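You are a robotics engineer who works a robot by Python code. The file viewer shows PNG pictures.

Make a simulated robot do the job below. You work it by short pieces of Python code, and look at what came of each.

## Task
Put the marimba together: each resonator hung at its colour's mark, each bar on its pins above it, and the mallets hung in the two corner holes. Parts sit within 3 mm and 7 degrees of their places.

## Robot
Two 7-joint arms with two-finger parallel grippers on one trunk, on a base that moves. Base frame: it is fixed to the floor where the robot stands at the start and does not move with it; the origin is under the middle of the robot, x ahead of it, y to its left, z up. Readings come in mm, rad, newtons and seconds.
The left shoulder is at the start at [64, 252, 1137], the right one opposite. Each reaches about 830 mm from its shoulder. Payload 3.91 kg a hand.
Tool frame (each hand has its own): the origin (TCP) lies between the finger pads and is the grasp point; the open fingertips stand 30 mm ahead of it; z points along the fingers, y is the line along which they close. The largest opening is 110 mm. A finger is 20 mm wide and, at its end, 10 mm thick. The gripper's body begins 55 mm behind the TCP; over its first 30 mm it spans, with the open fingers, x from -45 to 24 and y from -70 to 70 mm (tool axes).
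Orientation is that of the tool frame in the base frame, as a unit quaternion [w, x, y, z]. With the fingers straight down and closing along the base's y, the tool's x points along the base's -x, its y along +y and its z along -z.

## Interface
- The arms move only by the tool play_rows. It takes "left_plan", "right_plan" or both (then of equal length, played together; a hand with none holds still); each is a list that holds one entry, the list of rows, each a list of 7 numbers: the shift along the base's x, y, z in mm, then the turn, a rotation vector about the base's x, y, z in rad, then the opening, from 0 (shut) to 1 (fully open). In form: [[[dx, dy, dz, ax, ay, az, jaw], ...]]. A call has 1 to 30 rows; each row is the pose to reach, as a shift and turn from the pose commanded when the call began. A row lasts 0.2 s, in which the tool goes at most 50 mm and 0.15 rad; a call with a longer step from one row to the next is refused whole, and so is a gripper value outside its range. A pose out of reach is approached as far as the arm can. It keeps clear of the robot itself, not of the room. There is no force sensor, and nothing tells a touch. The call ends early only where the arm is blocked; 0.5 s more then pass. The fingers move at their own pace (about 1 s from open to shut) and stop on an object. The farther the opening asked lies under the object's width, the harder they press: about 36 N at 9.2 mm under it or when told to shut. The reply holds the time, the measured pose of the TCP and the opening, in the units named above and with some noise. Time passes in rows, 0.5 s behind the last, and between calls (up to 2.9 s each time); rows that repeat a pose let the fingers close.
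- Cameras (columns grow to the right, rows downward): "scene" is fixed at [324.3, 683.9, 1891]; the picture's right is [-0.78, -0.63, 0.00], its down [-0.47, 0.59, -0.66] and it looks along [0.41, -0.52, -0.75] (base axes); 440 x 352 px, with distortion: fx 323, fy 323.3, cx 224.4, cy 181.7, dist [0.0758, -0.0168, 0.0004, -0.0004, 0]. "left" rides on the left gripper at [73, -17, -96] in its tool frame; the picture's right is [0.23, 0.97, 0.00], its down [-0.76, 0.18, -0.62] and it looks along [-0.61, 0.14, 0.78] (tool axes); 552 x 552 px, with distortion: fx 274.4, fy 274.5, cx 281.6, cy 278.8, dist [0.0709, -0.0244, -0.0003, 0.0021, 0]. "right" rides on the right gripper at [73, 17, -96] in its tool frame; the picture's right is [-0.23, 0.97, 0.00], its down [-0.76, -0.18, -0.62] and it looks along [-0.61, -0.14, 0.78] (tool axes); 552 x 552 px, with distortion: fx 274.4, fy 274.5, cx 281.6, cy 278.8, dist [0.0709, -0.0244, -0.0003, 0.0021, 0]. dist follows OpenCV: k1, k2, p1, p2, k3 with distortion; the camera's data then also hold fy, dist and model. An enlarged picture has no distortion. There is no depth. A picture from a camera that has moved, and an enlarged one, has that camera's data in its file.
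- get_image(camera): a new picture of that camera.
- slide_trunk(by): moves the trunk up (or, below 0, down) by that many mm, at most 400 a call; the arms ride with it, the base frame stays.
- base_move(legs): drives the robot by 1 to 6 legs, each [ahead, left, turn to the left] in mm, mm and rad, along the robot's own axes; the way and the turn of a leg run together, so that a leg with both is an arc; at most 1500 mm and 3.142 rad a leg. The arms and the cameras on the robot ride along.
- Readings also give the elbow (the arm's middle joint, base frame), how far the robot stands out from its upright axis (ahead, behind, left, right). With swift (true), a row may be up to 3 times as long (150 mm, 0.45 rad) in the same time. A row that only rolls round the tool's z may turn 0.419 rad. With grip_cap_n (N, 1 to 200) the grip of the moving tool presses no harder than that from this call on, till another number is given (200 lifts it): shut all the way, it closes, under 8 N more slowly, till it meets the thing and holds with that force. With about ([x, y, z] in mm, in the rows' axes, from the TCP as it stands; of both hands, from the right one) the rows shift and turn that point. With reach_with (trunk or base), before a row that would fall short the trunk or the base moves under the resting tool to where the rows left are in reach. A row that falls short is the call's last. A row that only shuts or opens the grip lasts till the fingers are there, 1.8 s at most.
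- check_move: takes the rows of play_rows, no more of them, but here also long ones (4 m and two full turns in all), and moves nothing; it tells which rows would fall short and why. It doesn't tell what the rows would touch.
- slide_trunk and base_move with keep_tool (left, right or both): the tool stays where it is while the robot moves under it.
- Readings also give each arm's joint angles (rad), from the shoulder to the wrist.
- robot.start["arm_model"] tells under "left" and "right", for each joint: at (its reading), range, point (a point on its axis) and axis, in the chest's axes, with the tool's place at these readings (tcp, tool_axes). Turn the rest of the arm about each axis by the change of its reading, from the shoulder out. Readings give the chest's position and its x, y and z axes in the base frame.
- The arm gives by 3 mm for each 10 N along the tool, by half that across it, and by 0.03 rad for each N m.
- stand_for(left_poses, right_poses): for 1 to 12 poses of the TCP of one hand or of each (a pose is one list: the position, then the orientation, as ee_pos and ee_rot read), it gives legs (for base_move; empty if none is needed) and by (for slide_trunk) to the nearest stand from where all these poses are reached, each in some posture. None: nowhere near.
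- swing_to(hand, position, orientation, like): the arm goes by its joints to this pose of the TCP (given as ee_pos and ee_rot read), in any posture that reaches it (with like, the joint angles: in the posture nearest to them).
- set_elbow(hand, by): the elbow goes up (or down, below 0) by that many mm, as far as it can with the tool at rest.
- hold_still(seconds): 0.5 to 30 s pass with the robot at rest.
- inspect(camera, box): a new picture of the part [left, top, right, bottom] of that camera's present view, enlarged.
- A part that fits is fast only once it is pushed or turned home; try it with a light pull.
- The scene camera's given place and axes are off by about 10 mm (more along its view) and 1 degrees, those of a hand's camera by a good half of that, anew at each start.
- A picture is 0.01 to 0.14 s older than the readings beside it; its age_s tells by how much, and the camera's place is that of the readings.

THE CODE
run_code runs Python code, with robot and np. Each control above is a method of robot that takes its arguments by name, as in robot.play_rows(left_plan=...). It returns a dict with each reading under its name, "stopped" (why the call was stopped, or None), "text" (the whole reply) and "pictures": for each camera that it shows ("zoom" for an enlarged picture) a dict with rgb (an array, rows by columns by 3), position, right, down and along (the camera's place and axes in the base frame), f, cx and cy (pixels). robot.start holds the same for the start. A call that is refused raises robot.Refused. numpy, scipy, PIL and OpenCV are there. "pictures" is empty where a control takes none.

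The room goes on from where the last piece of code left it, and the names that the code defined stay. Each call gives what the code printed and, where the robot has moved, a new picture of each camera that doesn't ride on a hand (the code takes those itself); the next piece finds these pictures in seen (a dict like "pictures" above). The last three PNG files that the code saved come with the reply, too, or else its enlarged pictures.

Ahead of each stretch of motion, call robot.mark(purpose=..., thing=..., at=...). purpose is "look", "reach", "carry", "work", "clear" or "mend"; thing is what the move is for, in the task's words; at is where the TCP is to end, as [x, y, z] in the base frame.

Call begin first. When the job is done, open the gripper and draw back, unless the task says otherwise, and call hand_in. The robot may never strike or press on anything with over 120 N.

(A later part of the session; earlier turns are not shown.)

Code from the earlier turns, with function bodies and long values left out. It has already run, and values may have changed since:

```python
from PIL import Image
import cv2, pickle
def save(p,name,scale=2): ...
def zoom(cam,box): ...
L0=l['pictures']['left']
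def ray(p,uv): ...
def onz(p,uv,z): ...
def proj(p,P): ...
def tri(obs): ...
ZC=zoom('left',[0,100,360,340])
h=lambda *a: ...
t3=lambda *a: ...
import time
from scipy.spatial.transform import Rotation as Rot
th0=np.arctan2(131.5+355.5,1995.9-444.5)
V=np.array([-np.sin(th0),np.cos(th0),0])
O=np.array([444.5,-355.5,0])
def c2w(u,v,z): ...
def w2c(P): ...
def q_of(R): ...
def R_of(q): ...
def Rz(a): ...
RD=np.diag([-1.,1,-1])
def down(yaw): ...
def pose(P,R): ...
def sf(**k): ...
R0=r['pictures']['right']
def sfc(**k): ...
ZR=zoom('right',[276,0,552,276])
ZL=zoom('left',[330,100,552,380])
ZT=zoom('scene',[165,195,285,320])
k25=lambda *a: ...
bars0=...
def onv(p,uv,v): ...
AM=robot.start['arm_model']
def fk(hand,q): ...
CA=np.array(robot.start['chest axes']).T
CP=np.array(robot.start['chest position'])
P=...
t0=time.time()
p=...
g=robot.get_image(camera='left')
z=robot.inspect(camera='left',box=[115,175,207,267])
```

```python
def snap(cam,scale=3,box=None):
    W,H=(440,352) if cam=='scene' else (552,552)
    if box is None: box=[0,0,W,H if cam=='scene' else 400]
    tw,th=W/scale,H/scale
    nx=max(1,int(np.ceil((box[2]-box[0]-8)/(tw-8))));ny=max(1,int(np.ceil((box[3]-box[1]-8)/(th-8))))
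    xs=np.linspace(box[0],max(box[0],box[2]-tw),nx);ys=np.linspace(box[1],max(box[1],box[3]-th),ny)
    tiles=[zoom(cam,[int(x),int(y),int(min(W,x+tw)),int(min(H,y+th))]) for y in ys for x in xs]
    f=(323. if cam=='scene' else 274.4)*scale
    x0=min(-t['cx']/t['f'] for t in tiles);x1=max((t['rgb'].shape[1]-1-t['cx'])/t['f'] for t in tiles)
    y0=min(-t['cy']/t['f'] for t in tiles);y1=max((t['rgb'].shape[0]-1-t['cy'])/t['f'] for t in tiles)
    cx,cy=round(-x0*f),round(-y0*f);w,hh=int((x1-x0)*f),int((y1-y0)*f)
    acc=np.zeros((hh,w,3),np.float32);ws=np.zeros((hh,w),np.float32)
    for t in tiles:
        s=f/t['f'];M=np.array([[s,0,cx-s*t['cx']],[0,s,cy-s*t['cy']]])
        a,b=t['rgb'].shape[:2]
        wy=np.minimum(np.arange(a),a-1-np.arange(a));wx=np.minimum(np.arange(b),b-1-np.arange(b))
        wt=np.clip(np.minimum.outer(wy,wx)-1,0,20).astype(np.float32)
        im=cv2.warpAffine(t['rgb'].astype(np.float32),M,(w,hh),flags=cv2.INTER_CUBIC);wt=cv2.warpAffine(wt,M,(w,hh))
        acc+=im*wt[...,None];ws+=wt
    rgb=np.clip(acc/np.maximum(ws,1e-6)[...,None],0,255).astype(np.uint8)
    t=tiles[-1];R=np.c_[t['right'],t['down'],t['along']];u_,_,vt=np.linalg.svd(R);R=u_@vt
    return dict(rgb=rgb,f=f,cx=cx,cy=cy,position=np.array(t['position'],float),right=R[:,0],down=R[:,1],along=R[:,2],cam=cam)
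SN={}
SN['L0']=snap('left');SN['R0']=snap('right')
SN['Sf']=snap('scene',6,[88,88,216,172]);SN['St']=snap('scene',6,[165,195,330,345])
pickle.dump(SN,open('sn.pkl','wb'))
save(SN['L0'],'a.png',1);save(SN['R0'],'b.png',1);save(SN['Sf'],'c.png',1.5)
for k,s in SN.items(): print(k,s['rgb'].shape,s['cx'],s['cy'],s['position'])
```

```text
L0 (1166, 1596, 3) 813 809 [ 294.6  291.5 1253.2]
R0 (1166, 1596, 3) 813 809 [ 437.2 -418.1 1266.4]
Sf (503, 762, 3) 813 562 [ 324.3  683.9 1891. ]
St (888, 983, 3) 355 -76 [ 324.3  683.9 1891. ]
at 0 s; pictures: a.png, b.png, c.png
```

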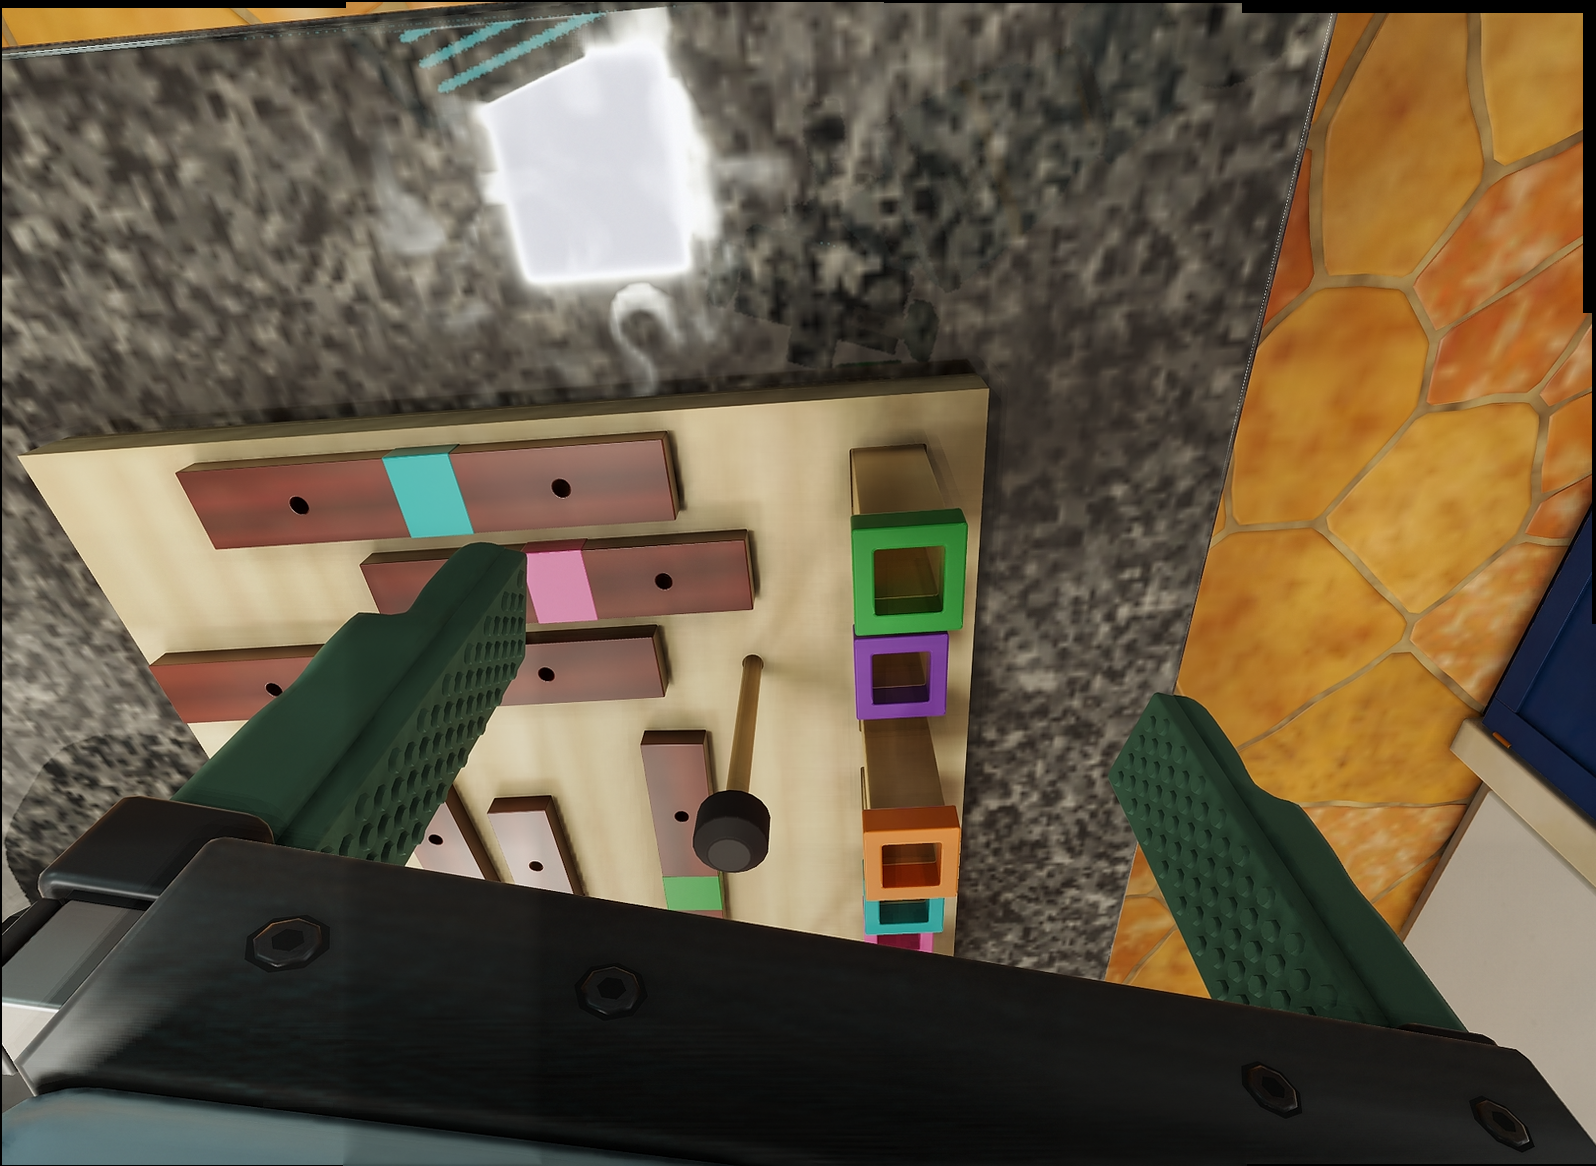

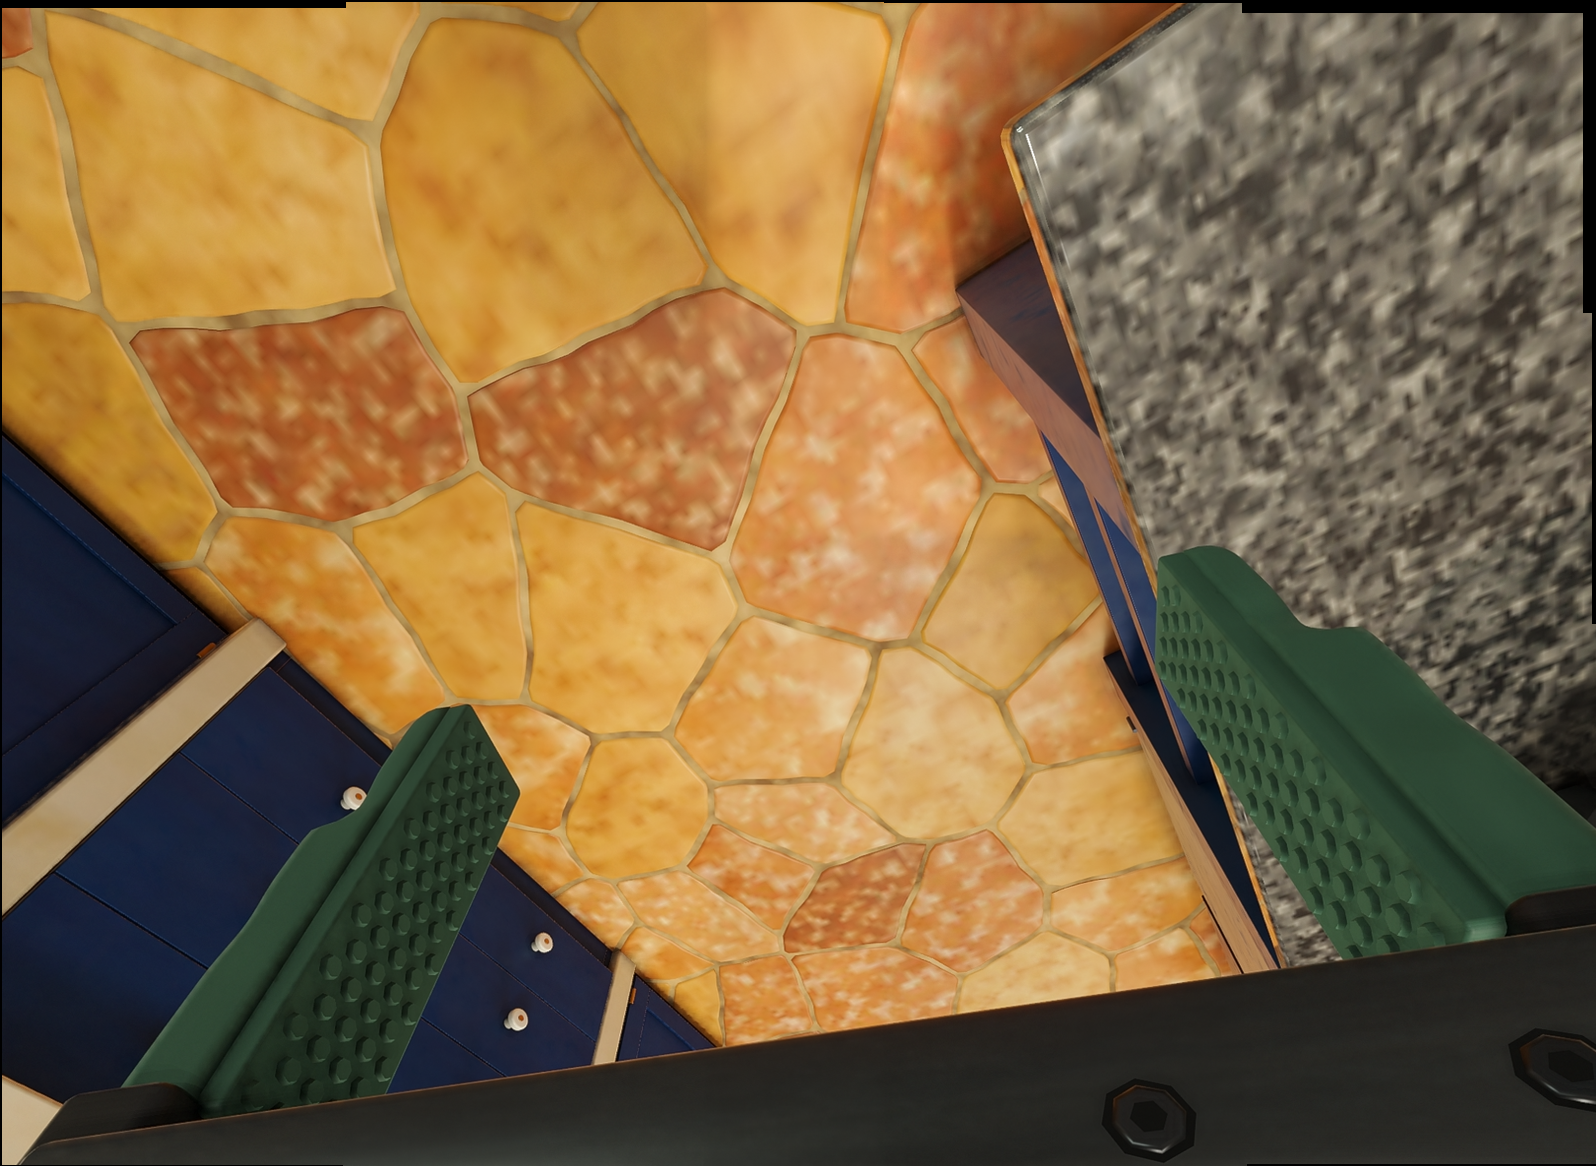

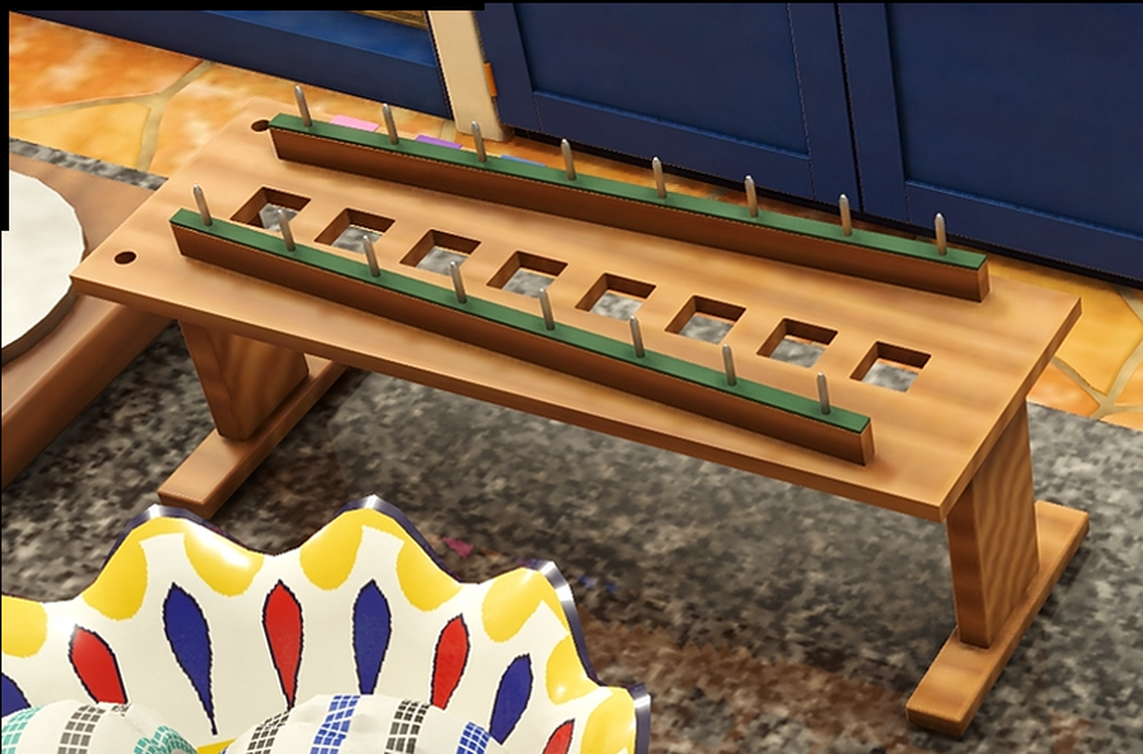

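```python
def crops(p,uvs,r=30,s=5,marks=None,cols=4):
    out=[]
    for i,uv in enumerate(uvs):
        x,y=int(round(uv[0])),int(round(uv[1]))
        im=cv2.copyMakeBorder(p['rgb'],r,r,r,r,cv2.BORDER_CONSTANT)[max(y,0):max(y,0)+2*r+1,max(x,0):max(x,0)+2*r+1]
        if im.shape[:2]!=(2*r+1,2*r+1): im=np.zeros((2*r+1,2*r+1,3),np.uint8)
        im=cv2.resize(im,None,fx=s,fy=s,interpolation=cv2.INTER_CUBIC)
        im=(255*(im/255.)**0.7).astype(np.uint8)
        c=((np.array(uv)-[x,y]+r+.5)*s-.5)
        cv2.drawMarker(im,(int(round(c[0])),int(round(c[1]))),(255,0,0),cv2.MARKER_CROSS,12,1)
        out.append(im)
    while len(out)%cols: out.append(out[0]*0)
    return np.vstack([np.hstack(out[i:i+cols]) for i in range(0,len(out),cols)])
cl=[(526,552),(526,658),(1156,691),(1107,778)];cr=[(470,703),(521,793),(1159,556),(1157,668)]
Image.fromarray(np.vstack([crops(SN['L0'],cl),crops(SN['R0'],cr)])).save('a.png')
def nom_mount(hand):
    s=1 if hand=='left' else -1
    al=np.array([-0.6074,0.1419*s,0.7816]);ri=np.array([0.2275*s,0.9738,0]);al/=np.linalg.norm(al);ri-=al*(al@ri);ri/=np.linalg.norm(ri)
    return np.c_[ri,np.cross(al,ri),al],np.array([73,-17.*s,-96])
for hd,k,c in (('left','L0',cl),('right','R0',cr)):
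    Rm,tm=nom_mount(hd);p=dict(SN[k]);p.update(position=tm,right=Rm[:,0],down=Rm[:,1],along=Rm[:,2])
    print(hd,np.round(onz(p,c,30),1).tolist())
    print(np.round(RD.T@np.c_[SN[k]['right'],SN[k]['down'],SN[k]['along']],4).T.tolist())
```

```text
left [[15.0, -49.7, 30.0], [-3.9, -49.4, 30.0], [14.6, 58.5, 30.0], [-4.9, 58.6, 30.0]]
[[0.2281, 0.9736, 0.0005], [-0.7609, 0.1786, -0.6238], [-0.6074, 0.1419, 0.7816]]
right [[12.4, -59.7, 30.0], [-8.3, -59.8, 30.0], [12.3, 58.7, 30.0], [-8.1, 58.9, 30.0]]
[[-0.2276, 0.9738, 0.0001], [-0.762, -0.178, -0.6226], [-0.6063, -0.1418, 0.7825]]
at 0 s; pictures: a.png
```

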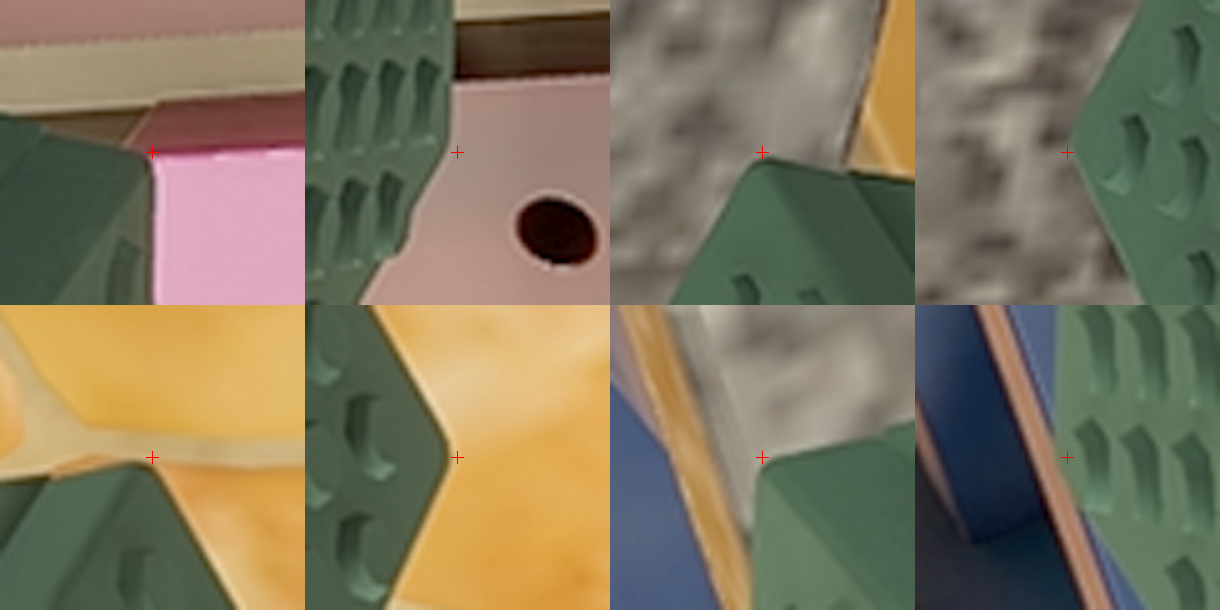

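```python
from scipy.optimize import least_squares
FC={'left':(cl,[(9.7,-55,30),(-9.7,-55,30),(9.7,55,30),(-9.7,55,30)]),'right':(cr,[(9.7,-55,30),(-9.7,-55,30),(9.7,55,30),(-9.7,55,30)])}
CAL={}
def toolcam(s,cal=None):
    hd=s['cam'];Rm,tm=nom_mount(hd);x=CAL[hd] if cal is None else cal
    R=Rot.from_rotvec(x[3:6]).as_matrix()@Rm
    p=dict(s);p.update(position=tm+x[:3],right=R[:,0],down=R[:,1],along=R[:,2]);return p
for hd,k in (('left','L0'),('right','R0')):
    f=lambda x:np.r_[(proj(toolcam(SN[k],x),FC[hd][1])-FC[hd][0]).ravel(),x[3:]/0.01]
    s=least_squares(f,np.zeros(6));CAL[hd]=s.x;print(hd,s.x[:3],np.degrees(s.x[3:]).round(2).tolist(),s.fun)
def onplane(p,uv,n,d0):
    d=ray(p,uv);o=p['position'];n=np.array(n,float);return o+d*((d0-o@n)/(d@n))[:,None]
print(onplane(toolcam(SN['L0']),[(524,553),(485,543),(462,549),(440,578),(410,610),(385,614),(357,614),(310,657),(175,795),(275,840)],[1,0,0],9.7))
print(onplane(toolcam(SN['R0']),[(1160,557),(1215,546),(1240,558),(1275,600),(1300,624),(1368,628),(1450,715),(1595,840)],[1,0,0],9.7))
k15=lambda *a:(np.array(a,float)+.5)/1.5-.5
Sf=SN['Sf']
pn=[(208,223),(291,249),(376,275),(463,301),(550,328),(640,355),(732,384),(826,412)]
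pf=[(306,124),(393,142),(481,161),(571,179),(661,197),(753,216),(847,235),(942,254)]
a=w2c(onz(Sf,[k15(*x) for x in pn],1095));b=w2c(onz(Sf,[k15(*x) for x in pf],1095));print(a,b,np.linalg.norm(a-b,axis=1))
print(w2c(onz(Sf,[k15(*x) for x in [(881,341),(931,355),(906,392),(854,377)]],1075)))
print(w2c(onz(Sf,[k15(*x) for x in [(872,420),(865,433),(170,221),(181,208)]],1095)))
```

```text
left [-4.2 -3.8 -2.6] [0.45, 0.09, -0.08] [ 0.9  0.3 -1.1 -0.1 -0.2  0.7  0.4 -1.   0.8  0.1 -0.1]
right [-6.6 -1.   9.3] [-0.09, -0.24, -0.05] [-0.4 -0.3  0.8  0.4  0.6 -1.3 -1.   1.4 -0.2 -0.4 -0.1]
[[  9.7 -55.3  29.5]
 [  9.7 -61.5  30. ]
 [  9.7 -63.8  26.1]
 [  9.7 -63.3  15.2]
 [  9.7 -63.4   4.4]
 [  9.7 -65.7   2. ]
 [  9.7 -68.6   0.5]
 [  9.7 -68.9 -11.3]
 [  9.7 -68.5 -38.1]
 [  9.7 -57.9 -41.7]]
[[  9.7  54.8  29.3]
 [  9.7  62.4  29. ]
 [  9.7  63.8  23.8]
 [  9.7  62.9  10.7]
 [  9.7  62.9   3.9]
 [  9.7  68.7   0.2]
 [  9.7  67.3 -17.9]
 [  9.7  67.6 -36.8]]
[[1010.6  191.5 1095. ]
 [ 965.2  194.3 1095. ]
 [ 919.8  196.6 1095. ]
 [ 874.4  198.6 1095. ]
 [ 829.5  201.2 1095. ]
 [ 784.3  203.2 1095. ]
 [ 738.6  206.1 1095. ]
 [ 693.3  208.  1095. ]] [[1011.8  110.5 1095. ]
 [ 966.3  108.  1095. ]
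 [ 920.5  106.1 1095. ]
 [ 875.   103.3 1095. ]
 [ 830.   100.4 1095. ]
 [ 784.5   98.  1095. ]
 [ 738.8   95.2 1095. ]
 [ 693.4   92.3 1095. ]] [ 81.1  86.2  90.5  95.4 100.8 105.3 110.9 115.7]
[[ 704.6  135.3 1075. ]
 [ 679.9  136.1 1075. ]
 [ 679.4  162.9 1075. ]
 [ 704.9  161.9 1075. ]]
[[ 673.   205.7 1095. ]
 [ 672.1  214.2 1095. ]
 [1027.4  196.5 1095. ]
 [1028.4  186.5 1095. ]]
at 0 s; pictures: none, as the robot has not moved
```

```python
from scipy.spatial.transform import Slerp
ST=dict(robot.start);LOG=[]
JAW={'left':1.0,'right':1.0}
def upd(r):
    for k,v in r.items():
        if k not in('pictures',): ST[k]=v
    LOG.append({k:v for k,v in r.items() if k!='pictures'})
    if r.get('stopped'): print('STOPPED:',r['stopped'])
    return r
def tcp(hd): return np.array(ST[hd+'_ee_pos'],float),R_of(ST[hd+'_ee_rot'])
def base(): return np.array(ST['robot x, y, heading'],float)
def basec(): b=base();return np.r_[w2c([b[0],b[1],0])[:2],np.degrees(b[2]-th0)]
def show():
    print('t',ST['t'],'base',basec(),'chest',ST['chest position'])
    for hd in('left','right'):
        P,R=tcp(hd);print(hd,P,'c',w2c(P),'yaw',round(np.degrees(np.arctan2(-R[1,0],-R[0,0])-th0),2),'z',R[:,2].round(4).tolist(),'w',ST[hd+'_width'],'q',ST[hd+'_joint angles'],'elb',w2c(ST[hd+'_elbow']))
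def leg(a,b):
    th=b[2]-a[2];d=Rz(-a[2])[:2,:2]@(np.array(b[:2])-a[:2])
    if abs(th)>1e-6:
        s,c=np.sin(th)/th,(1-np.cos(th))/th;d=np.linalg.solve([[s,-c],[c,s]],d)
    return [float(d[0]),float(d[1]),float(th)]
def bw(u,v,hdeg): P=c2w(u,v,0);return np.array([P[0],P[1],th0+np.radians(hdeg)])
def legs_to(cs,a=None):
    a=base() if a is None else a;L=[]
    for c in cs: b=bw(*c);L.append(leg(a,b));a=b
    return L
def path(P0,R0,j0,wps,acc=22.):
    # wps: dicts P,R,jaw,v (mm a row),r (corner radius); gives a timed dense path
    Ps=[np.array(P0,float)];Rs=[R0];Js=[j0];vs=[];rs=[0]
    for w in wps:
        Ps.append(np.array(w.get('P',Ps[-1]),float));Rs.append(w.get('R',Rs[-1]));Js.append(w.get('jaw',Js[-1]));vs.append(w.get('v',46));rs.append(w.get('r',30))
    n=len(vs);Ls=[np.linalg.norm(Ps[i+1]-Ps[i]) for i in range(n)]
    dR=[Rot.from_matrix(Rs[i+1]@Rs[i].T).as_rotvec() for i in range(n)]
    Le=[max(Ls[i],np.linalg.norm(dR[i])*46/0.138,1e-3) for i in range(n)]
    S=np.r_[0,np.cumsum(Le)];s=np.linspace(0,S[-1],max(50,int(S[-1]*2)))
    r=[0]+[min(rs[i],Le[i-1]*(.5 if i>1 else .9),Le[i]*(.5 if i<n-1 else .9)) for i in range(1,n)]+[0]
    def ramp(i): # smoothed max(0,s-S[i])
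        x=s-S[i];return np.maximum(x,0) if r[i]<=0 else np.where(x<-r[i],0,np.where(x>r[i],x,(x+r[i])**2/(4*r[i])))
    al=[(ramp(i)-ramp(i+1))/Le[i] for i in range(n)]
    P=Ps[0]+sum(al[i][:,None]*(Ps[i+1]-Ps[i]) for i in range(n))
    J=Js[0]+sum(al[i]*(Js[i+1]-Js[i]) for i in range(n))
    Q=Rot.from_matrix(np.repeat(R0[None],len(s),0))
    for i in range(n): Q=Rot.from_rotvec(al[i][:,None]*dR[i])*Q
    v=np.array(vs,float)[np.clip(np.searchsorted(S,s)-1,0,n-1)];ds=s[1]-s[0];v[0]=min(v[0],8);v[-1]=min(v[-1],6)
    for i in range(1,len(s)): v[i]=min(v[i],np.sqrt(v[i-1]**2+2*acc*ds))
    for i in range(len(s)-2,-1,-1): v[i]=min(v[i],np.sqrt(v[i+1]**2+2*acc*ds))
    T=np.r_[0,np.cumsum(2*ds/(v[1:]+v[:-1]))]
    return dict(T=T,P=P,Q=Q,J=J,P0=Ps[0],R0=R0)
def rows_of(pa,N=None,delay=0):
    n=int(np.ceil(pa['T'][-1])) if N is None else N
    t=np.arange(1,n+1)/n*pa['T'][-1];rows=[[0,0,0,0,0,0,float(pa['J'][0])]]*delay
    sl=Slerp(pa['T'],pa['Q']);t=np.minimum(t,pa['T'][-1])
    for x in t:
        P=np.array([np.interp(x,pa['T'],pa['P'][:,k]) for k in range(3)])-pa['P0']
        rv=Rot.from_matrix(sl(x).as_matrix()@pa['R0'].T).as_rotvec()
        rows.append([float(a) for a in np.r_[P,rv,np.clip(np.interp(x,pa['T'],pa['J']),0,1)]])
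    return rows
def mk(left=None,right=None,dl=0,dr=0):
    pl={}
    for hd,w,d in(('left',left,dl),('right',right,dr)):
        if w: pl[hd]=rows_of(path(*tcp(hd),JAW[hd],w),delay=d)
    n=max(len(x) for x in pl.values())
    return {hd+'_plan':[x+[x[-1]]*(n-len(x))] for hd,x in pl.items()}
def chk(pl):
    r=robot.check_move(**pl);print([len(v[0]) for v in pl.values()],r['text'])
def go(pl,**k):
    r=upd(robot.play_rows(**pl,**k))
    for key,v in pl.items(): JAW[key[:-5]]=v[0][-1][6]
    return r
def rel(stand,P,R):
    # pose that, at the present stand, lies as (P,R) does at the given stand
    b=bw(*stand);a=base();Q=Rz(a[2]-b[2])
    return np.r_[a[:2],0]+Q@(np.array(P)-np.r_[b[:2],0]),Q@R
def W(P,R=None,**k):
    d=dict(P=np.array(P,float),**k)
    if R is not None: d['R']=R
    return d
A1=(-175,470,8);B1=(560,-285,75)
D0=down(th0)
def test(hd,lst):
    P0,R0=tcp(hd);rows=[]
    for st,c,R in lst:
        P,Q=rel(st,c2w(*c),R);rows.append([float(a) for a in np.r_[P-P0,Rot.from_matrix(Q@R0.T).as_rotvec(),1]])
    print(hd,robot.check_move(**{hd+'_plan':[rows]})['text'])
test('left',[(A1,(385,678,1130),D0),(A1,(385,678,1083),D0),(A1,(370,690,1230),D0),(A1,(250,830,1280),D0),(B1,(700,150,1280),D0),(B1,(700,150,1090),D0)])
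print(legs_to([A1]))
```

```text
left left hand would fall short: row 1, 2, 3, 4, 5, 6 (row 1: joint 2 at its end (1 is at the shoulder); short by 74.0 mm and 0.035 rad; another posture of the arm reaches the last pose; with reach_with the robot looks for a place from which the rows are in reach)
[[144.6522524758667, 7.055505007464701, 0.44079526280103076]]
at 0 s; pictures: scene
```

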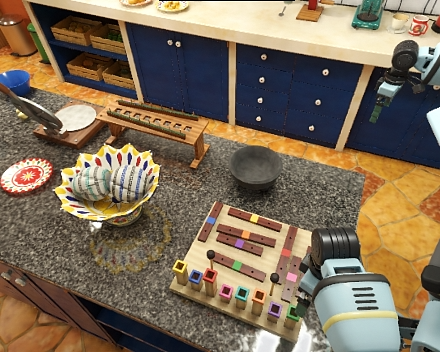

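```python
def chest(): return np.array(ST['chest position'],float),np.array(ST['chest axes'],float).T
def ik(hd,Pc,Rc,q0,iters=80,null=0.0,qpref=None):
    rg=np.array(AM[hd]['range']);q=np.array(q0,float)
    for it in range(iters):
        P,R,pts,ax=fk(hd,q)
        e=np.r_[(Pc-P)/300,Rot.from_matrix(Rc@R.T).as_rotvec()]
        J=np.vstack([np.cross(ax,P-pts).T/300,ax.T])
        Ji=J.T@np.linalg.inv(J@J.T+1e-4*np.eye(6));dq=Ji@e
        if null and it<iters-8:
            g=(1/np.maximum(q-rg[:,0],.03)**2-1/np.maximum(rg[:,1]-q,.03)**2)*.05 if qpref is None else (np.array(qpref)-q)
            dq=dq+null*np.clip((np.eye(7)-Ji@J)@g,-.15,.15)
        m=np.abs(dq).max();q=np.clip(q+dq*min(1,.4/max(m,1e-9)),rg[:,0],rg[:,1])
        if not null and np.linalg.norm(e)<1e-4: break
    P,R,pts,ax=fk(hd,q);err=np.linalg.norm(Pc-P)+300*np.linalg.norm(Rot.from_matrix(Rc@R.T).as_rotvec())
    return q,err,np.minimum(q-rg[:,0],rg[:,1]-q).min(),pts[3]
def tochest(stand,P,R,dz=0):
    b=bw(*stand);Q=Rz(-b[2]);Pr=Q@(np.array(P)-np.r_[b[:2],0]);return CA.T@(Pr-CP-[0,0,dz]),CA.T@Q@R
rng=np.random.default_rng(0)
def sols(hd,stand,P,R,n=14,dz=0):
    Pc,Rc=tochest(stand,P,R,dz);rg=np.array(AM[hd]['range']);best={}
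    for i in range(n):
        q,err,m,el=ik(hd,Pc,Rc,rng.uniform(rg[:,0],rg[:,1])*.9,50,null=.5)
        if err<2:
            k=(int(q[1]>1.571),int(q[5]>0))
            if k not in best or m>best[k][1]: best[k]=(q,m,CP+CA@el+[0,0,dz])
    return best
np.set_printoptions(precision=2)
D1=down(th0+np.pi)
t0=time.time()
for hd,nm,st,c,R in [('left','red tray',A1,(385,678,1100),D0),('left','red slot hi',B1,(700,150,1270),D0),('left','red slot lo',B1,(700,150,1090),D0),('left','red slot lo flip',B1,(700,150,1090),D1),
   ('right','teal tray',A1,(291,678,1050),D0),('right','teal slot hi',B1,(885,150,1230),D0),('right','teal slot lo',B1,(885,150,1090),D0),('right','teal slot lo flip',B1,(885,150,1090),D1)]:
    print(hd,nm)
    for k,v in sorted(sols(hd,st,c2w(*c),R,24).items()): print('   ',k,v[0],round(v[1],2),v[2].round())
print(time.time()-t0)
```

```text
left red tray
    (0, 0) [ 2.43  0.36 -1.75  1.24  1.93 -1.65  0.72] 0.35 [ 363.  342. 1254.]
    (0, 1) [ 2.44  0.36 -1.77  1.24 -1.2   1.64 -2.42] 0.36 [ 362.  341. 1257.]
left red slot hi
    (0, 0) [ 2.79  0.02 -1.69  1.09  2.29 -1.83 -0.19] 0.18 [ 309.  231. 1363.]
    (0, 1) [ 2.85  0.01 -1.79  1.09 -0.76  1.78  2.91] 0.09 [ 297.  228. 1374.]
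left red slot lo
    (0, 0) [ 2.42  0.15 -1.61  1.55  1.95 -1.6   0.08] 0.41 [ 373.  274. 1260.]
    (0, 1) [ 2.89 -0.01 -2.21  1.55 -0.6   1.18  2.89] 0.08 [ 297.  224. 1375.]
left red slot lo flip
    (0, 0) [ 2.07  0.09 -1.17  1.55  1.6  -1.97 -2.99] 0.02 [ 397.  255. 1159.]
    (0, 1) [ 2.45  0.15 -1.65  1.55 -1.16  1.57  0.07] 0.44 [ 370.  273. 1269.]
right teal tray
    (0, 0) [ 2.3  -0.25 -1.61  1.01  1.83 -1.62  1.4 ] 0.16 [ 369. -142. 1217.]
    (0, 1) [ 2.31 -0.25 -1.63  1.01 -1.28  1.6  -1.75] 0.15 [ 367. -141. 1221.]
right teal slot hi
    (0, 0) [ 2.76  0.56 -1.81  1.41  2.15 -1.82  2.16] 0.19 [ 291. -405. 1328.]
    (0, 1) [ 2.72  0.57 -1.75  1.41 -1.03  1.86 -0.96] 0.15 [ 297. -407. 1319.]
    (1, 0) [-0.47  2.57  1.48  1.41  2.06 -1.89  2.2 ] 0.0 [ 304. -408. 1309.]
    (1, 1) [-0.51  2.56  1.54  1.41 -1.11  1.93 -0.92] 0.0 [ 309. -408. 1300.]
right teal slot lo
    (0, 0) [ 2.47  0.7  -1.73  1.71  1.91 -1.65  2.31] 0.36 [ 315. -443. 1247.]
    (0, 1) [ 2.47  0.7  -1.74  1.71 -1.23  1.64 -0.84] 0.36 [ 314. -442. 1248.]
    (1, 0) [-0.65  2.45  1.38  1.71  1.92 -1.63  2.3 ] 0.12 [ 313. -442. 1251.]
    (1, 1) [-0.65  2.45  1.38  1.71 -1.22  1.63 -0.84] 0.12 [ 313. -442. 1252.]
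right teal slot lo flip
    (0, 0) [ 2.46  0.7  -1.71  1.71  1.9  -1.66 -0.83] 0.35 [ 316. -443. 1244.]
    (0, 1) [ 2.48  0.69 -1.75  1.71 -1.22  1.63  2.3 ] 0.37 [ 313. -442. 1251.]
    (1, 0) [-0.66  2.45  1.39  1.71  1.92 -1.63 -0.84] 0.12 [ 314. -442. 1250.]
    (1, 1) [-0.65  2.45  1.38  1.71 -1.21  1.63  2.3 ] 0.12 [ 313. -442. 1253.]
4.326830863952637
at 0 s; pictures: none, as the robot has not moved
```

```python
def simswing(hd,q1):
    q0=np.array(ST[hd+'_joint angles']);cp,ca=chest()
    for s in np.linspace(0,1,9):
        P,R,pts,_=fk(hd,q0+s*(np.array(q1)-q0));print('  ',w2c(cp+ca@P).round(),(ca@R)[:,2].round(1),'elb',w2c(cp+ca@pts[3]).round())
for R,k in((D1,(0,1)),(D0,(0,0))):
    s=sols('left',A1,c2w(385,678,1160),R,24);print(s[k][0]);simswing('left',s[k][0])
here=tuple(basec())
s=sols('right',here,[480,-300,1200],down(0),24)
for k in s:
    if k[0]==0: print(k,s[k][0]);simswing('right',s[k][0])
```

```text
[ 2.57  0.3  -1.85  1.11 -1.07  1.7   0.64]
   [ 125.  658. 1158.] [ 0.  0. -1.] elb [ -25.  926. 1319.]
   [ 157.  734. 1161.] [ 0.1 -0.2 -1. ] elb [ -62.  981. 1260.]
   [ 184.  775. 1130.] [ 0.1 -0.4 -0.9] elb [ -66. 1004. 1184.]
   [ 215.  762. 1087.] [ 0.1 -0.6 -0.8] elb [ -35.  993. 1115.]
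   [ 246.  697. 1058.] [ 0.  -0.7 -0.7] elb [  22.  952. 1077.]
   [ 265.  604. 1054.] [-0.1 -0.7 -0.7] elb [  84.  889. 1082.]
   [ 268.  514. 1071.] [-0.2 -0.6 -0.8] elb [ 130.  815. 1130.]
   [ 268.  449. 1103.] [-0.2 -0.3 -0.9] elb [ 142.  741. 1208.]
   [ 277.  420. 1160.] [ 0.  0. -1.] elb [ 112.  675. 1295.]
[ 2.55  0.3  -1.81  1.11  2.04 -1.72  0.65]
   [ 125.  658. 1158.] [ 0.  0. -1.] elb [ -25.  926. 1319.]
   [ 157.  641. 1216.] [ 0.2 -0.7 -0.7] elb [ -62.  981. 1260.]
   [ 232.  681. 1300.] [ 0.5 -0.8 -0. ] elb [ -66. 1004. 1184.]
   [ 336.  754. 1319.] [ 0.7 -0.5  0.4] elb [ -35.  994. 1116.]
   [ 442.  753. 1254.] [ 0.9 -0.2  0.3] elb [  21.  953. 1077.]
   [ 495.  644. 1170.] [ 1.  -0.2 -0.1] elb [  83.  890. 1080.]
   [ 460.  504. 1120.] [ 0.8 -0.4 -0.5] elb [ 129.  816. 1126.]
   [ 371.  425. 1114.] [ 0.4 -0.3 -0.9] elb [ 142.  742. 1203.]
   [ 277.  420. 1160.] [-0. -0. -1.] elb [ 115.  675. 1290.]
(0, 0) [ 2.81  0.84 -1.9   1.59  2.08 -1.82  0.74]
   [  38.  -95. 1171.] [-0.  0. -1.] elb [-266.  -60. 1318.]
   [ -56. -170. 1186.] [ 0.1  0.1 -1. ] elb [-355.  -75. 1304.]
   [-120. -203. 1153.] [ 0.1  0.2 -1. ] elb [-414.  -89. 1255.]
   [-129. -198. 1101.] [ 0.1  0.4 -0.9] elb [-430. -102. 1193.]
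   [ -89. -163. 1065.] [ 0.1  0.5 -0.8] elb [-402. -114. 1143.]
   [ -29. -106. 1065.] [ 0.   0.6 -0.8] elb [-345. -121. 1126.]
   [  22.  -42. 1095.] [-0.1  0.5 -0.9] elb [-282. -117. 1153.]
   [  49.   11. 1143.] [-0.1  0.3 -1. ] elb [-237.  -97. 1216.]
   [  50.   39. 1200.] [-0. -0. -1.] elb [-228.  -59. 1300.]
(0, 1) [ 2.81  0.84 -1.9   1.59 -1.06  1.82 -2.41]
   [  38.  -95. 1171.] [-0.  0. -1.] elb [-266.  -60. 1318.]
   [   3. -258. 1220.] [ 0.5 -0.3 -0.8] elb [-355.  -75. 1304.]
   [ -41. -364. 1257.] [ 0.8 -0.5 -0.4] elb [-414.  -89. 1255.]
   [ -33. -383. 1272.] [ 0.9 -0.4 -0. ] elb [-430. -102. 1193.]
   [  33. -307. 1285.] [ 0.9 -0.   0.3] elb [-402. -114. 1143.]
   [ 101. -149. 1292.] [0.7 0.6 0.4] elb [-345. -121. 1126.]
   [ 118.   19. 1260.] [0.3 0.9 0. ] elb [-282. -117. 1153.]
   [  92.   91. 1200.] [ 0.   0.8 -0.7] elb [-237.  -97. 1216.]
   [  50.   39. 1200.] [-0. -0. -1.] elb [-228.  -59. 1300.]
at 0 s; pictures: none, as the robot has not moved
```

```python
robot.mark(purpose='reach',thing='red resonator',at=[float(x) for x in c2w(385,678,1160)])
r=upd(robot.slide_trunk(by=90));print(r['text']);show()
SN['L1']=snap('left');SN['R1']=snap('right')
save(SN['L1'],'a.png',1)
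```

```text
t: 1.7
left_ee_pos: [369.1, 308.5, 1246.7]
left_ee_rot: [-0.002, 0.0, 1.0, 0.001]
left_width: 110.0
left_joint angles: [-0.117, 2.265, 0.656, 1.979, -0.897, 1.494, -2.414]
left_elbow: [124.3, 499.3, 1444.6]
right_ee_pos: [511.1, -436.0, 1257.8]
right_ee_rot: [-0.002, 0.001, 1.0, 0.002]
right_width: 110.1
right_joint angles: [-0.459, 2.389, 0.665, 1.208, 2.203, -1.609, 0.182]
right_elbow: [203.0, -464.5, 1420.1]
trunk travel left (down, up): [-490.0, 24.0]
robot x, y, heading: [-1.5, 1.9, 0.003]
stands out: [556.0, 280.0, 577.0, 544.0]
chest position: [5.8, -0.4, 1242.1]
chest axes: [[0.9739, 0.0, -0.227], [0.0, 1.0, 0.0002], [0.227, -0.0002, 0.9739]]
t 1.7 base [-318.49  474.57  -17.26] chest [5.8, -0.4, 1242.1]
left [ 369.1  308.5 1246.7] c [ 126.93  656.1  1246.7 ] yaw -17.43 z [-0.004, 0.002, -1.0] w 110.0 q [-0.117, 2.265, 0.656, 1.979, -0.897, 1.494, -2.414] elb [ -49.49  911.46 1444.6 ]
right [ 511.1 -436.  1257.8] c [  39.43  -96.75 1257.8 ] yaw -17.54 z [-0.004, 0.004, -1.0] w 110.1 q [-0.459, 2.389, 0.665, 1.208, 2.203, -1.609, 0.182] elb [-263.06  -31.67 1420.1 ]
at 2 s; pictures: scene, a.png
```

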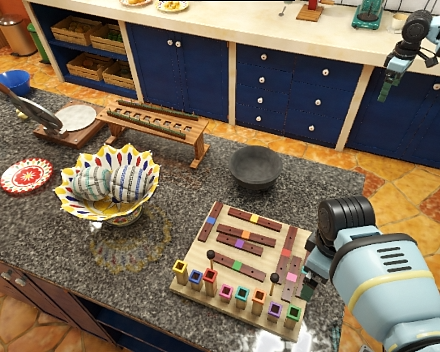

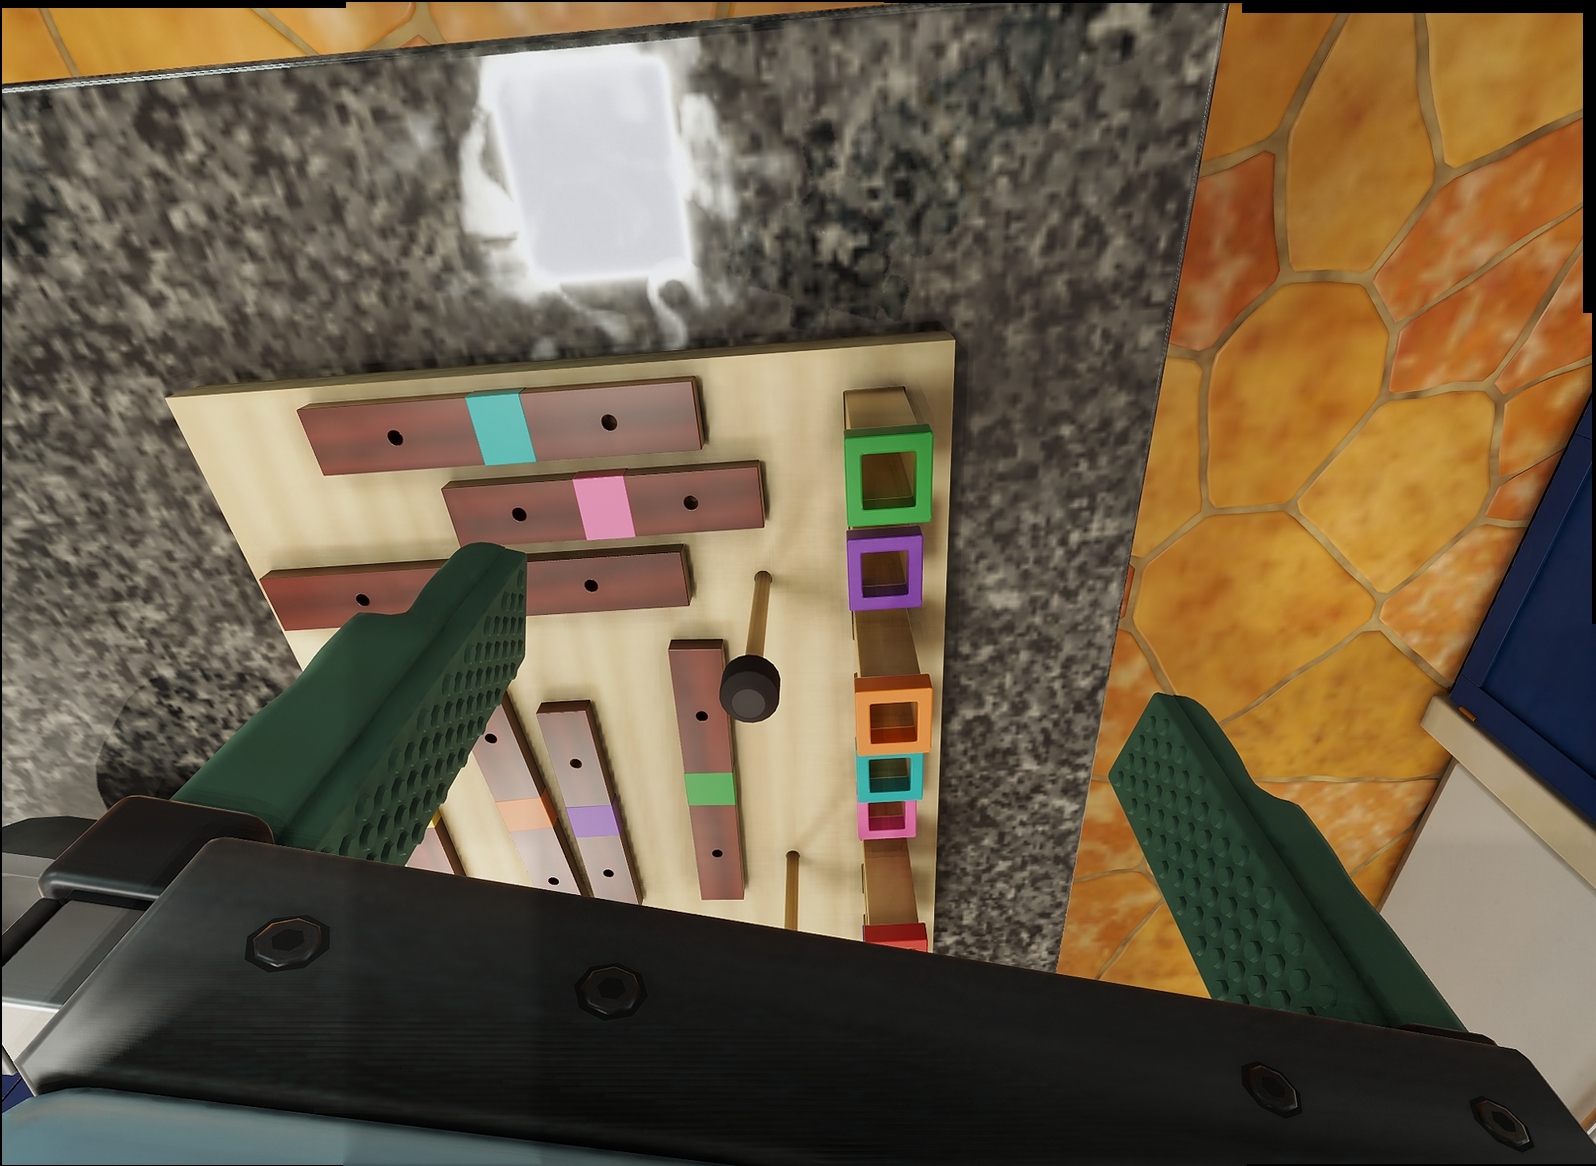

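```python
from scipy.ndimage import map_coordinates, gaussian_filter
SN['L0']['w']=SN['R0']['w']=SN['L1']['w']=SN['R1']['w']=110.
SN['St']=snap('scene',6,[165,195,330,345])
CAL['scene']=np.zeros(6)
def toolpose(s,dx=None):
    Rm,tm=nom_mount(s['cam']);Rt=np.c_[s['right'],s['down'],s['along']]@Rm.T;Pt=s['position']-Rt@tm
    if dx is not None: Pt=Pt+dx[:3];Rt=Rot.from_rotvec(dx[3:6]).as_matrix()@Rt
    return Pt,Rt
def camof(s,cal=None,dx=None):
    x=CAL[s['cam']] if cal is None else cal
    if s['cam']=='scene':
        return s['position']+x[:3],Rot.from_rotvec(x[3:6]).as_matrix()@np.c_[s['right'],s['down'],s['along']]
    Rm,tm=nom_mount(s['cam']);Pt,Rt=toolpose(s,dx)
    return Pt+Rt@(tm+x[:3]),Rt@Rot.from_rotvec(x[3:6]).as_matrix()@Rm
def view(s,cal=None,dx=None):
    o,R=camof(s,cal,dx);p=dict(s);p.update(position=o,right=R[:,0],down=R[:,1],along=R[:,2]);return p
def pj(s,cam,P):
    c=(P-cam[0])@cam[1];return s['f']*c[:,:2]/np.maximum(c[:,2:],1e-3)+[s['cx'],s['cy']]
def hidden(o,P,boxes,eps=0.6):
    d=P-o;L=np.linalg.norm(d,axis=1);d=d/L[:,None];hid=np.zeros(len(P),bool)
    for c,R,hs in boxes:
        oo=(o-c)@R;dd=d@R;dd=np.where(np.abs(dd)<1e-9,1e-9,dd)
        t1=(-hs-oo)/dd;t2=(hs-oo)/dd;tn=np.minimum(t1,t2).max(1);tf=np.maximum(t1,t2).min(1)
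        hid|=(tn<tf-eps)&(tn<L-eps)&(tf>0)
    return hid
def hand_boxes(s,m=1.0):
    Pt,Rt=toolpose(s);w=s['w']/2;B=[((-10,0,-70),(34,80,24))]
    for g in(-1,1): B+=[((0,g*(w+4.7),15),(10,4.7,15)),((0,g*(w+7),-19),(10,7,22)),((0,g*(w+10),-45),(15,14,9))]
    return [(Pt+Rt@np.array(c,float),Rt,np.array(hs,float)+m) for c,hs in B]
def smooth(s):
    if 'sm' not in s:
        s['sm']=[gaussian_filter(np.sqrt(s['rgb'][...,k].astype(np.float32))*16,1.0) for k in range(3)]
        s['ok']=cv2.erode((s['rgb'].sum(2)>0).astype(np.uint8),np.ones((3,3)),iterations=0)
    return s['sm']
def find(s,uv,n,rng_,pol=None,sig=None):
    sm=smooth(s);ts=np.arange(-rng_-1,rng_+1.01,.5);tg=np.c_[-n[:,1],n[:,0]]
    pr=0
    for a in(-1.5,0,1.5):
        X=uv[:,None]+ts[None,:,None]*n[:,None]+a*tg[:,None]
        pr=pr+np.stack([map_coordinates(c,[X[...,1],X[...,0]],order=1,mode='nearest') for c in sm],-1)/3
    g=pr[:,2:]-pr[:,:-2];ts=ts[1:-1];mag=np.linalg.norm(g,axis=2)
    if pol is not None: mag=np.where(pol[:,None]*g.sum(2)<0,0,mag)
    pk=np.zeros_like(mag,bool);pk[:,1:-1]=(mag[:,1:-1]>=mag[:,:-2])&(mag[:,1:-1]>=mag[:,2:])
    sc=mag*pk*np.exp(-.5*(ts/(sig or rng_*.8))**2);i=np.clip(sc.argmax(1),1,len(ts)-2);k=np.arange(len(uv))
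    a,b,c=mag[k,i-1],mag[k,i],mag[k,i+1];den=a-2*b+c
    off=ts[i]+.5*np.clip(np.where(den<-1e-6,.5*(a-c)/np.minimum(den,-1e-6),0),-1,1)
    return off,np.where(sc.max(1)>0,b,0)
def seg(a,b,n,out,pol=0,m=.12):
    t=np.linspace(m,1-m,n)[:,None];a=np.array(a,float);b=np.array(b,float)
    return np.c_[a+t*(b-a),np.tile((b-a)/np.linalg.norm(b-a),(n,1)),np.tile(out,(n,1)),np.full(n,pol)]
def rect(hx,hy,z,nx,ny,pol=0,c=(0,0)):
    x,y=c
    return np.vstack([seg((x-hx,y+g*hy,z),(x+hx,y+g*hy,z),nx,(0,g,0),pol) for g in(-1,1)]+[seg((x+g*hx,y-hy,z),(x+g*hx,y+hy,z),ny,(g,0,0),pol) for g in(-1,1)])
def circ(c,r,n,pol=1):
    a=np.arange(n)*2*np.pi/n;o=np.c_[np.cos(a),np.sin(a),0*a]
    return np.c_[np.array(c)+r*o,-np.sin(a),np.cos(a),0*a,o,np.full(n,pol)]
def xf(S,P,R): return np.c_[S[:,:3]@R.T+P,S[:,3:6]@R.T,S[:,6:9]@R.T,S[:,9]]
def match(s,cam,S,boxes,rng_,thr=5):
    P=S[:,:3];uv=pj(s,cam,P);t=pj(s,cam,P+S[:,3:6]*.5)-uv;tl=np.linalg.norm(t,axis=1);t/=np.maximum(tl,1e-9)[:,None];n=np.c_[-t[:,1],t[:,0]]
    n*=np.where(((pj(s,cam,P+S[:,6:9]*.5)-uv)*n).sum(1)<0,-1,1)[:,None]
    H_,W_=s['rgb'].shape[:2]
    ok=(uv[:,0]>18)&(uv[:,0]<W_-18)&(uv[:,1]>18)&(uv[:,1]<H_-18)&((P-cam[0])@cam[1][:,2]>20)
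    ok&=~hidden(cam[0],P,boxes+(hand_boxes(s) if s['cam']!='scene' else []))
    idx=np.where(ok)[0]
    if len(idx)==0: return idx,uv[idx],n[idx]
    off,st=find(s,uv[idx],n[idx],rng_,S[idx,9]);g=st>thr
    return idx[g],(uv[idx]+off[:,None]*n[idx])[g],n[idx][g]
def overlay(s,cam,S,m=None,name='a.png',box=None,sc=1):
    im=(255*(s['rgb']/255.)**.8).astype(np.uint8);uv=pj(s,cam,S[:,:3] if m is None else S[m[0],:3])
    if box is None: box=[0,0,im.shape[1],im.shape[0]]
    box=[int(max(0,x)) for x in box];im=cv2.resize(im[box[1]:box[3],box[0]:box[2]],None,fx=sc,fy=sc,interpolation=cv2.INTER_CUBIC)
    f=lambda p:tuple(int(round(a)) for a in np.clip((p-box[:2]+.5)*sc-.5,-1e4,1e4))
    if m is not None:
        for p in m[1]: cv2.circle(im,f(p),2,(255,0,0),-1)
    for p in uv: cv2.circle(im,f(p),1,(0,255,0),-1)
    if name: Image.fromarray(im).save(name)
    return im
# first a point fit of the bar holes
St=SN['St']
hp={'L0':{'teal0':(299,505),'teal1':(561,488),'pink1':(663,581),'red0':(274,689),'red1':(546,674),'green1':(681,816),'purple1':(535,866),'orange1':(435,839)},
'L1':{'teal0':(395,437),'teal1':(609,422),'pink0':(519,514),'pink1':(691,503),'red0':(362,600),'red1':(591,585),'green1':(702,716),'green0':(717,853),'purple1':(575,763),'purple0':(608,873),'orange1':(490,738),'orange0':(553,880)},'St':{}}
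for c,hs in bars0.items():
    for i,x in enumerate(hs): hp['St'][c+str(i)]=proj(St,onz(ZT,k25(*x),968))
names=sorted({k for v in hp.values() for k in v})
def fcres(hd,x): return (proj(toolcam(SN['L0' if hd=='left' else 'R0'],x),FC[hd][1])-FC[hd][0]).ravel()
def f(x):
    cl_,cs_,z=x[:6],x[6:12],x[12];XY=x[19:].reshape(-1,2);res=[fcres('left',cl_),cl_[3:]/.01,cs_[:3]/10,cs_[3:]/.017,x[13:16]/.7,x[16:19]/.001]
    for k,v in hp.items():
        cam=camof(SN[k],cs_ if k=='St' else cl_,x[13:19] if k=='L1' else None)
        res.append((pj(SN[k],cam,np.array([np.r_[XY[names.index(n)],z] for n in v]))-np.array(list(v.values()))).ravel()*1.5)
    return np.concatenate(res)
XY=[onz(St,hp['St'][n],950)[:2] if n in hp['St'] else onz(SN['L1'],hp['L1'][n],950)[:2] for n in names]
s=least_squares(f,np.r_[CAL['left'],np.zeros(6),950,np.zeros(6),np.ravel(XY)],x_scale='jac');x=s.x
print(x[:3],np.degrees(x[3:6]),x[6:9],np.degrees(x[9:12]),x[12],x[13:16],x[16:19]*1000,np.abs(s.fun).max())
HXY={n:np.r_[x[19:].reshape(-1,2)[i],x[12]] for i,n in enumerate(names)};CAL['left']=x[:6];CAL['scene']=x[6:12]
for c in ['pink','purple','blue','teal','green','yellow','orange','red']:
    a,b=w2c(HXY[c+'0']),w2c(HXY[c+'1']);print(c,(a+b)/2,np.linalg.norm(a-b))
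```

```text
[-3.51 -3.83 -2.26] [ 0.44 -0.21 -0.08] [-2.65  2.83  4.47] [ 0.37 -0.7   0.32] 950.4025248276475 [ 0.86 -0.09 -0.24] [ 0.06 -0.38  0.34] 1.2219153534670253
pink [179.13 545.67 950.4 ] 82.84349628274552
purple [367.78 493.94 950.4 ] 87.79300974166344
blue [494.38 442.36 950.4 ] 93.9504668324795
teal [141.26 507.58 950.4 ] 98.11617761272939
green [348.34 570.47 950.4 ] 103.17751766588462
yellow [353.03 379.47 950.4 ] 108.2823238244213
orange [359.64 452.9  950.4 ] 113.16513864811417
red [216.11 470.76 950.4 ] 118.721649742927
at 2 s; pictures: 105_zoom.png, 106_zoom.png, 107_zoom.png
```

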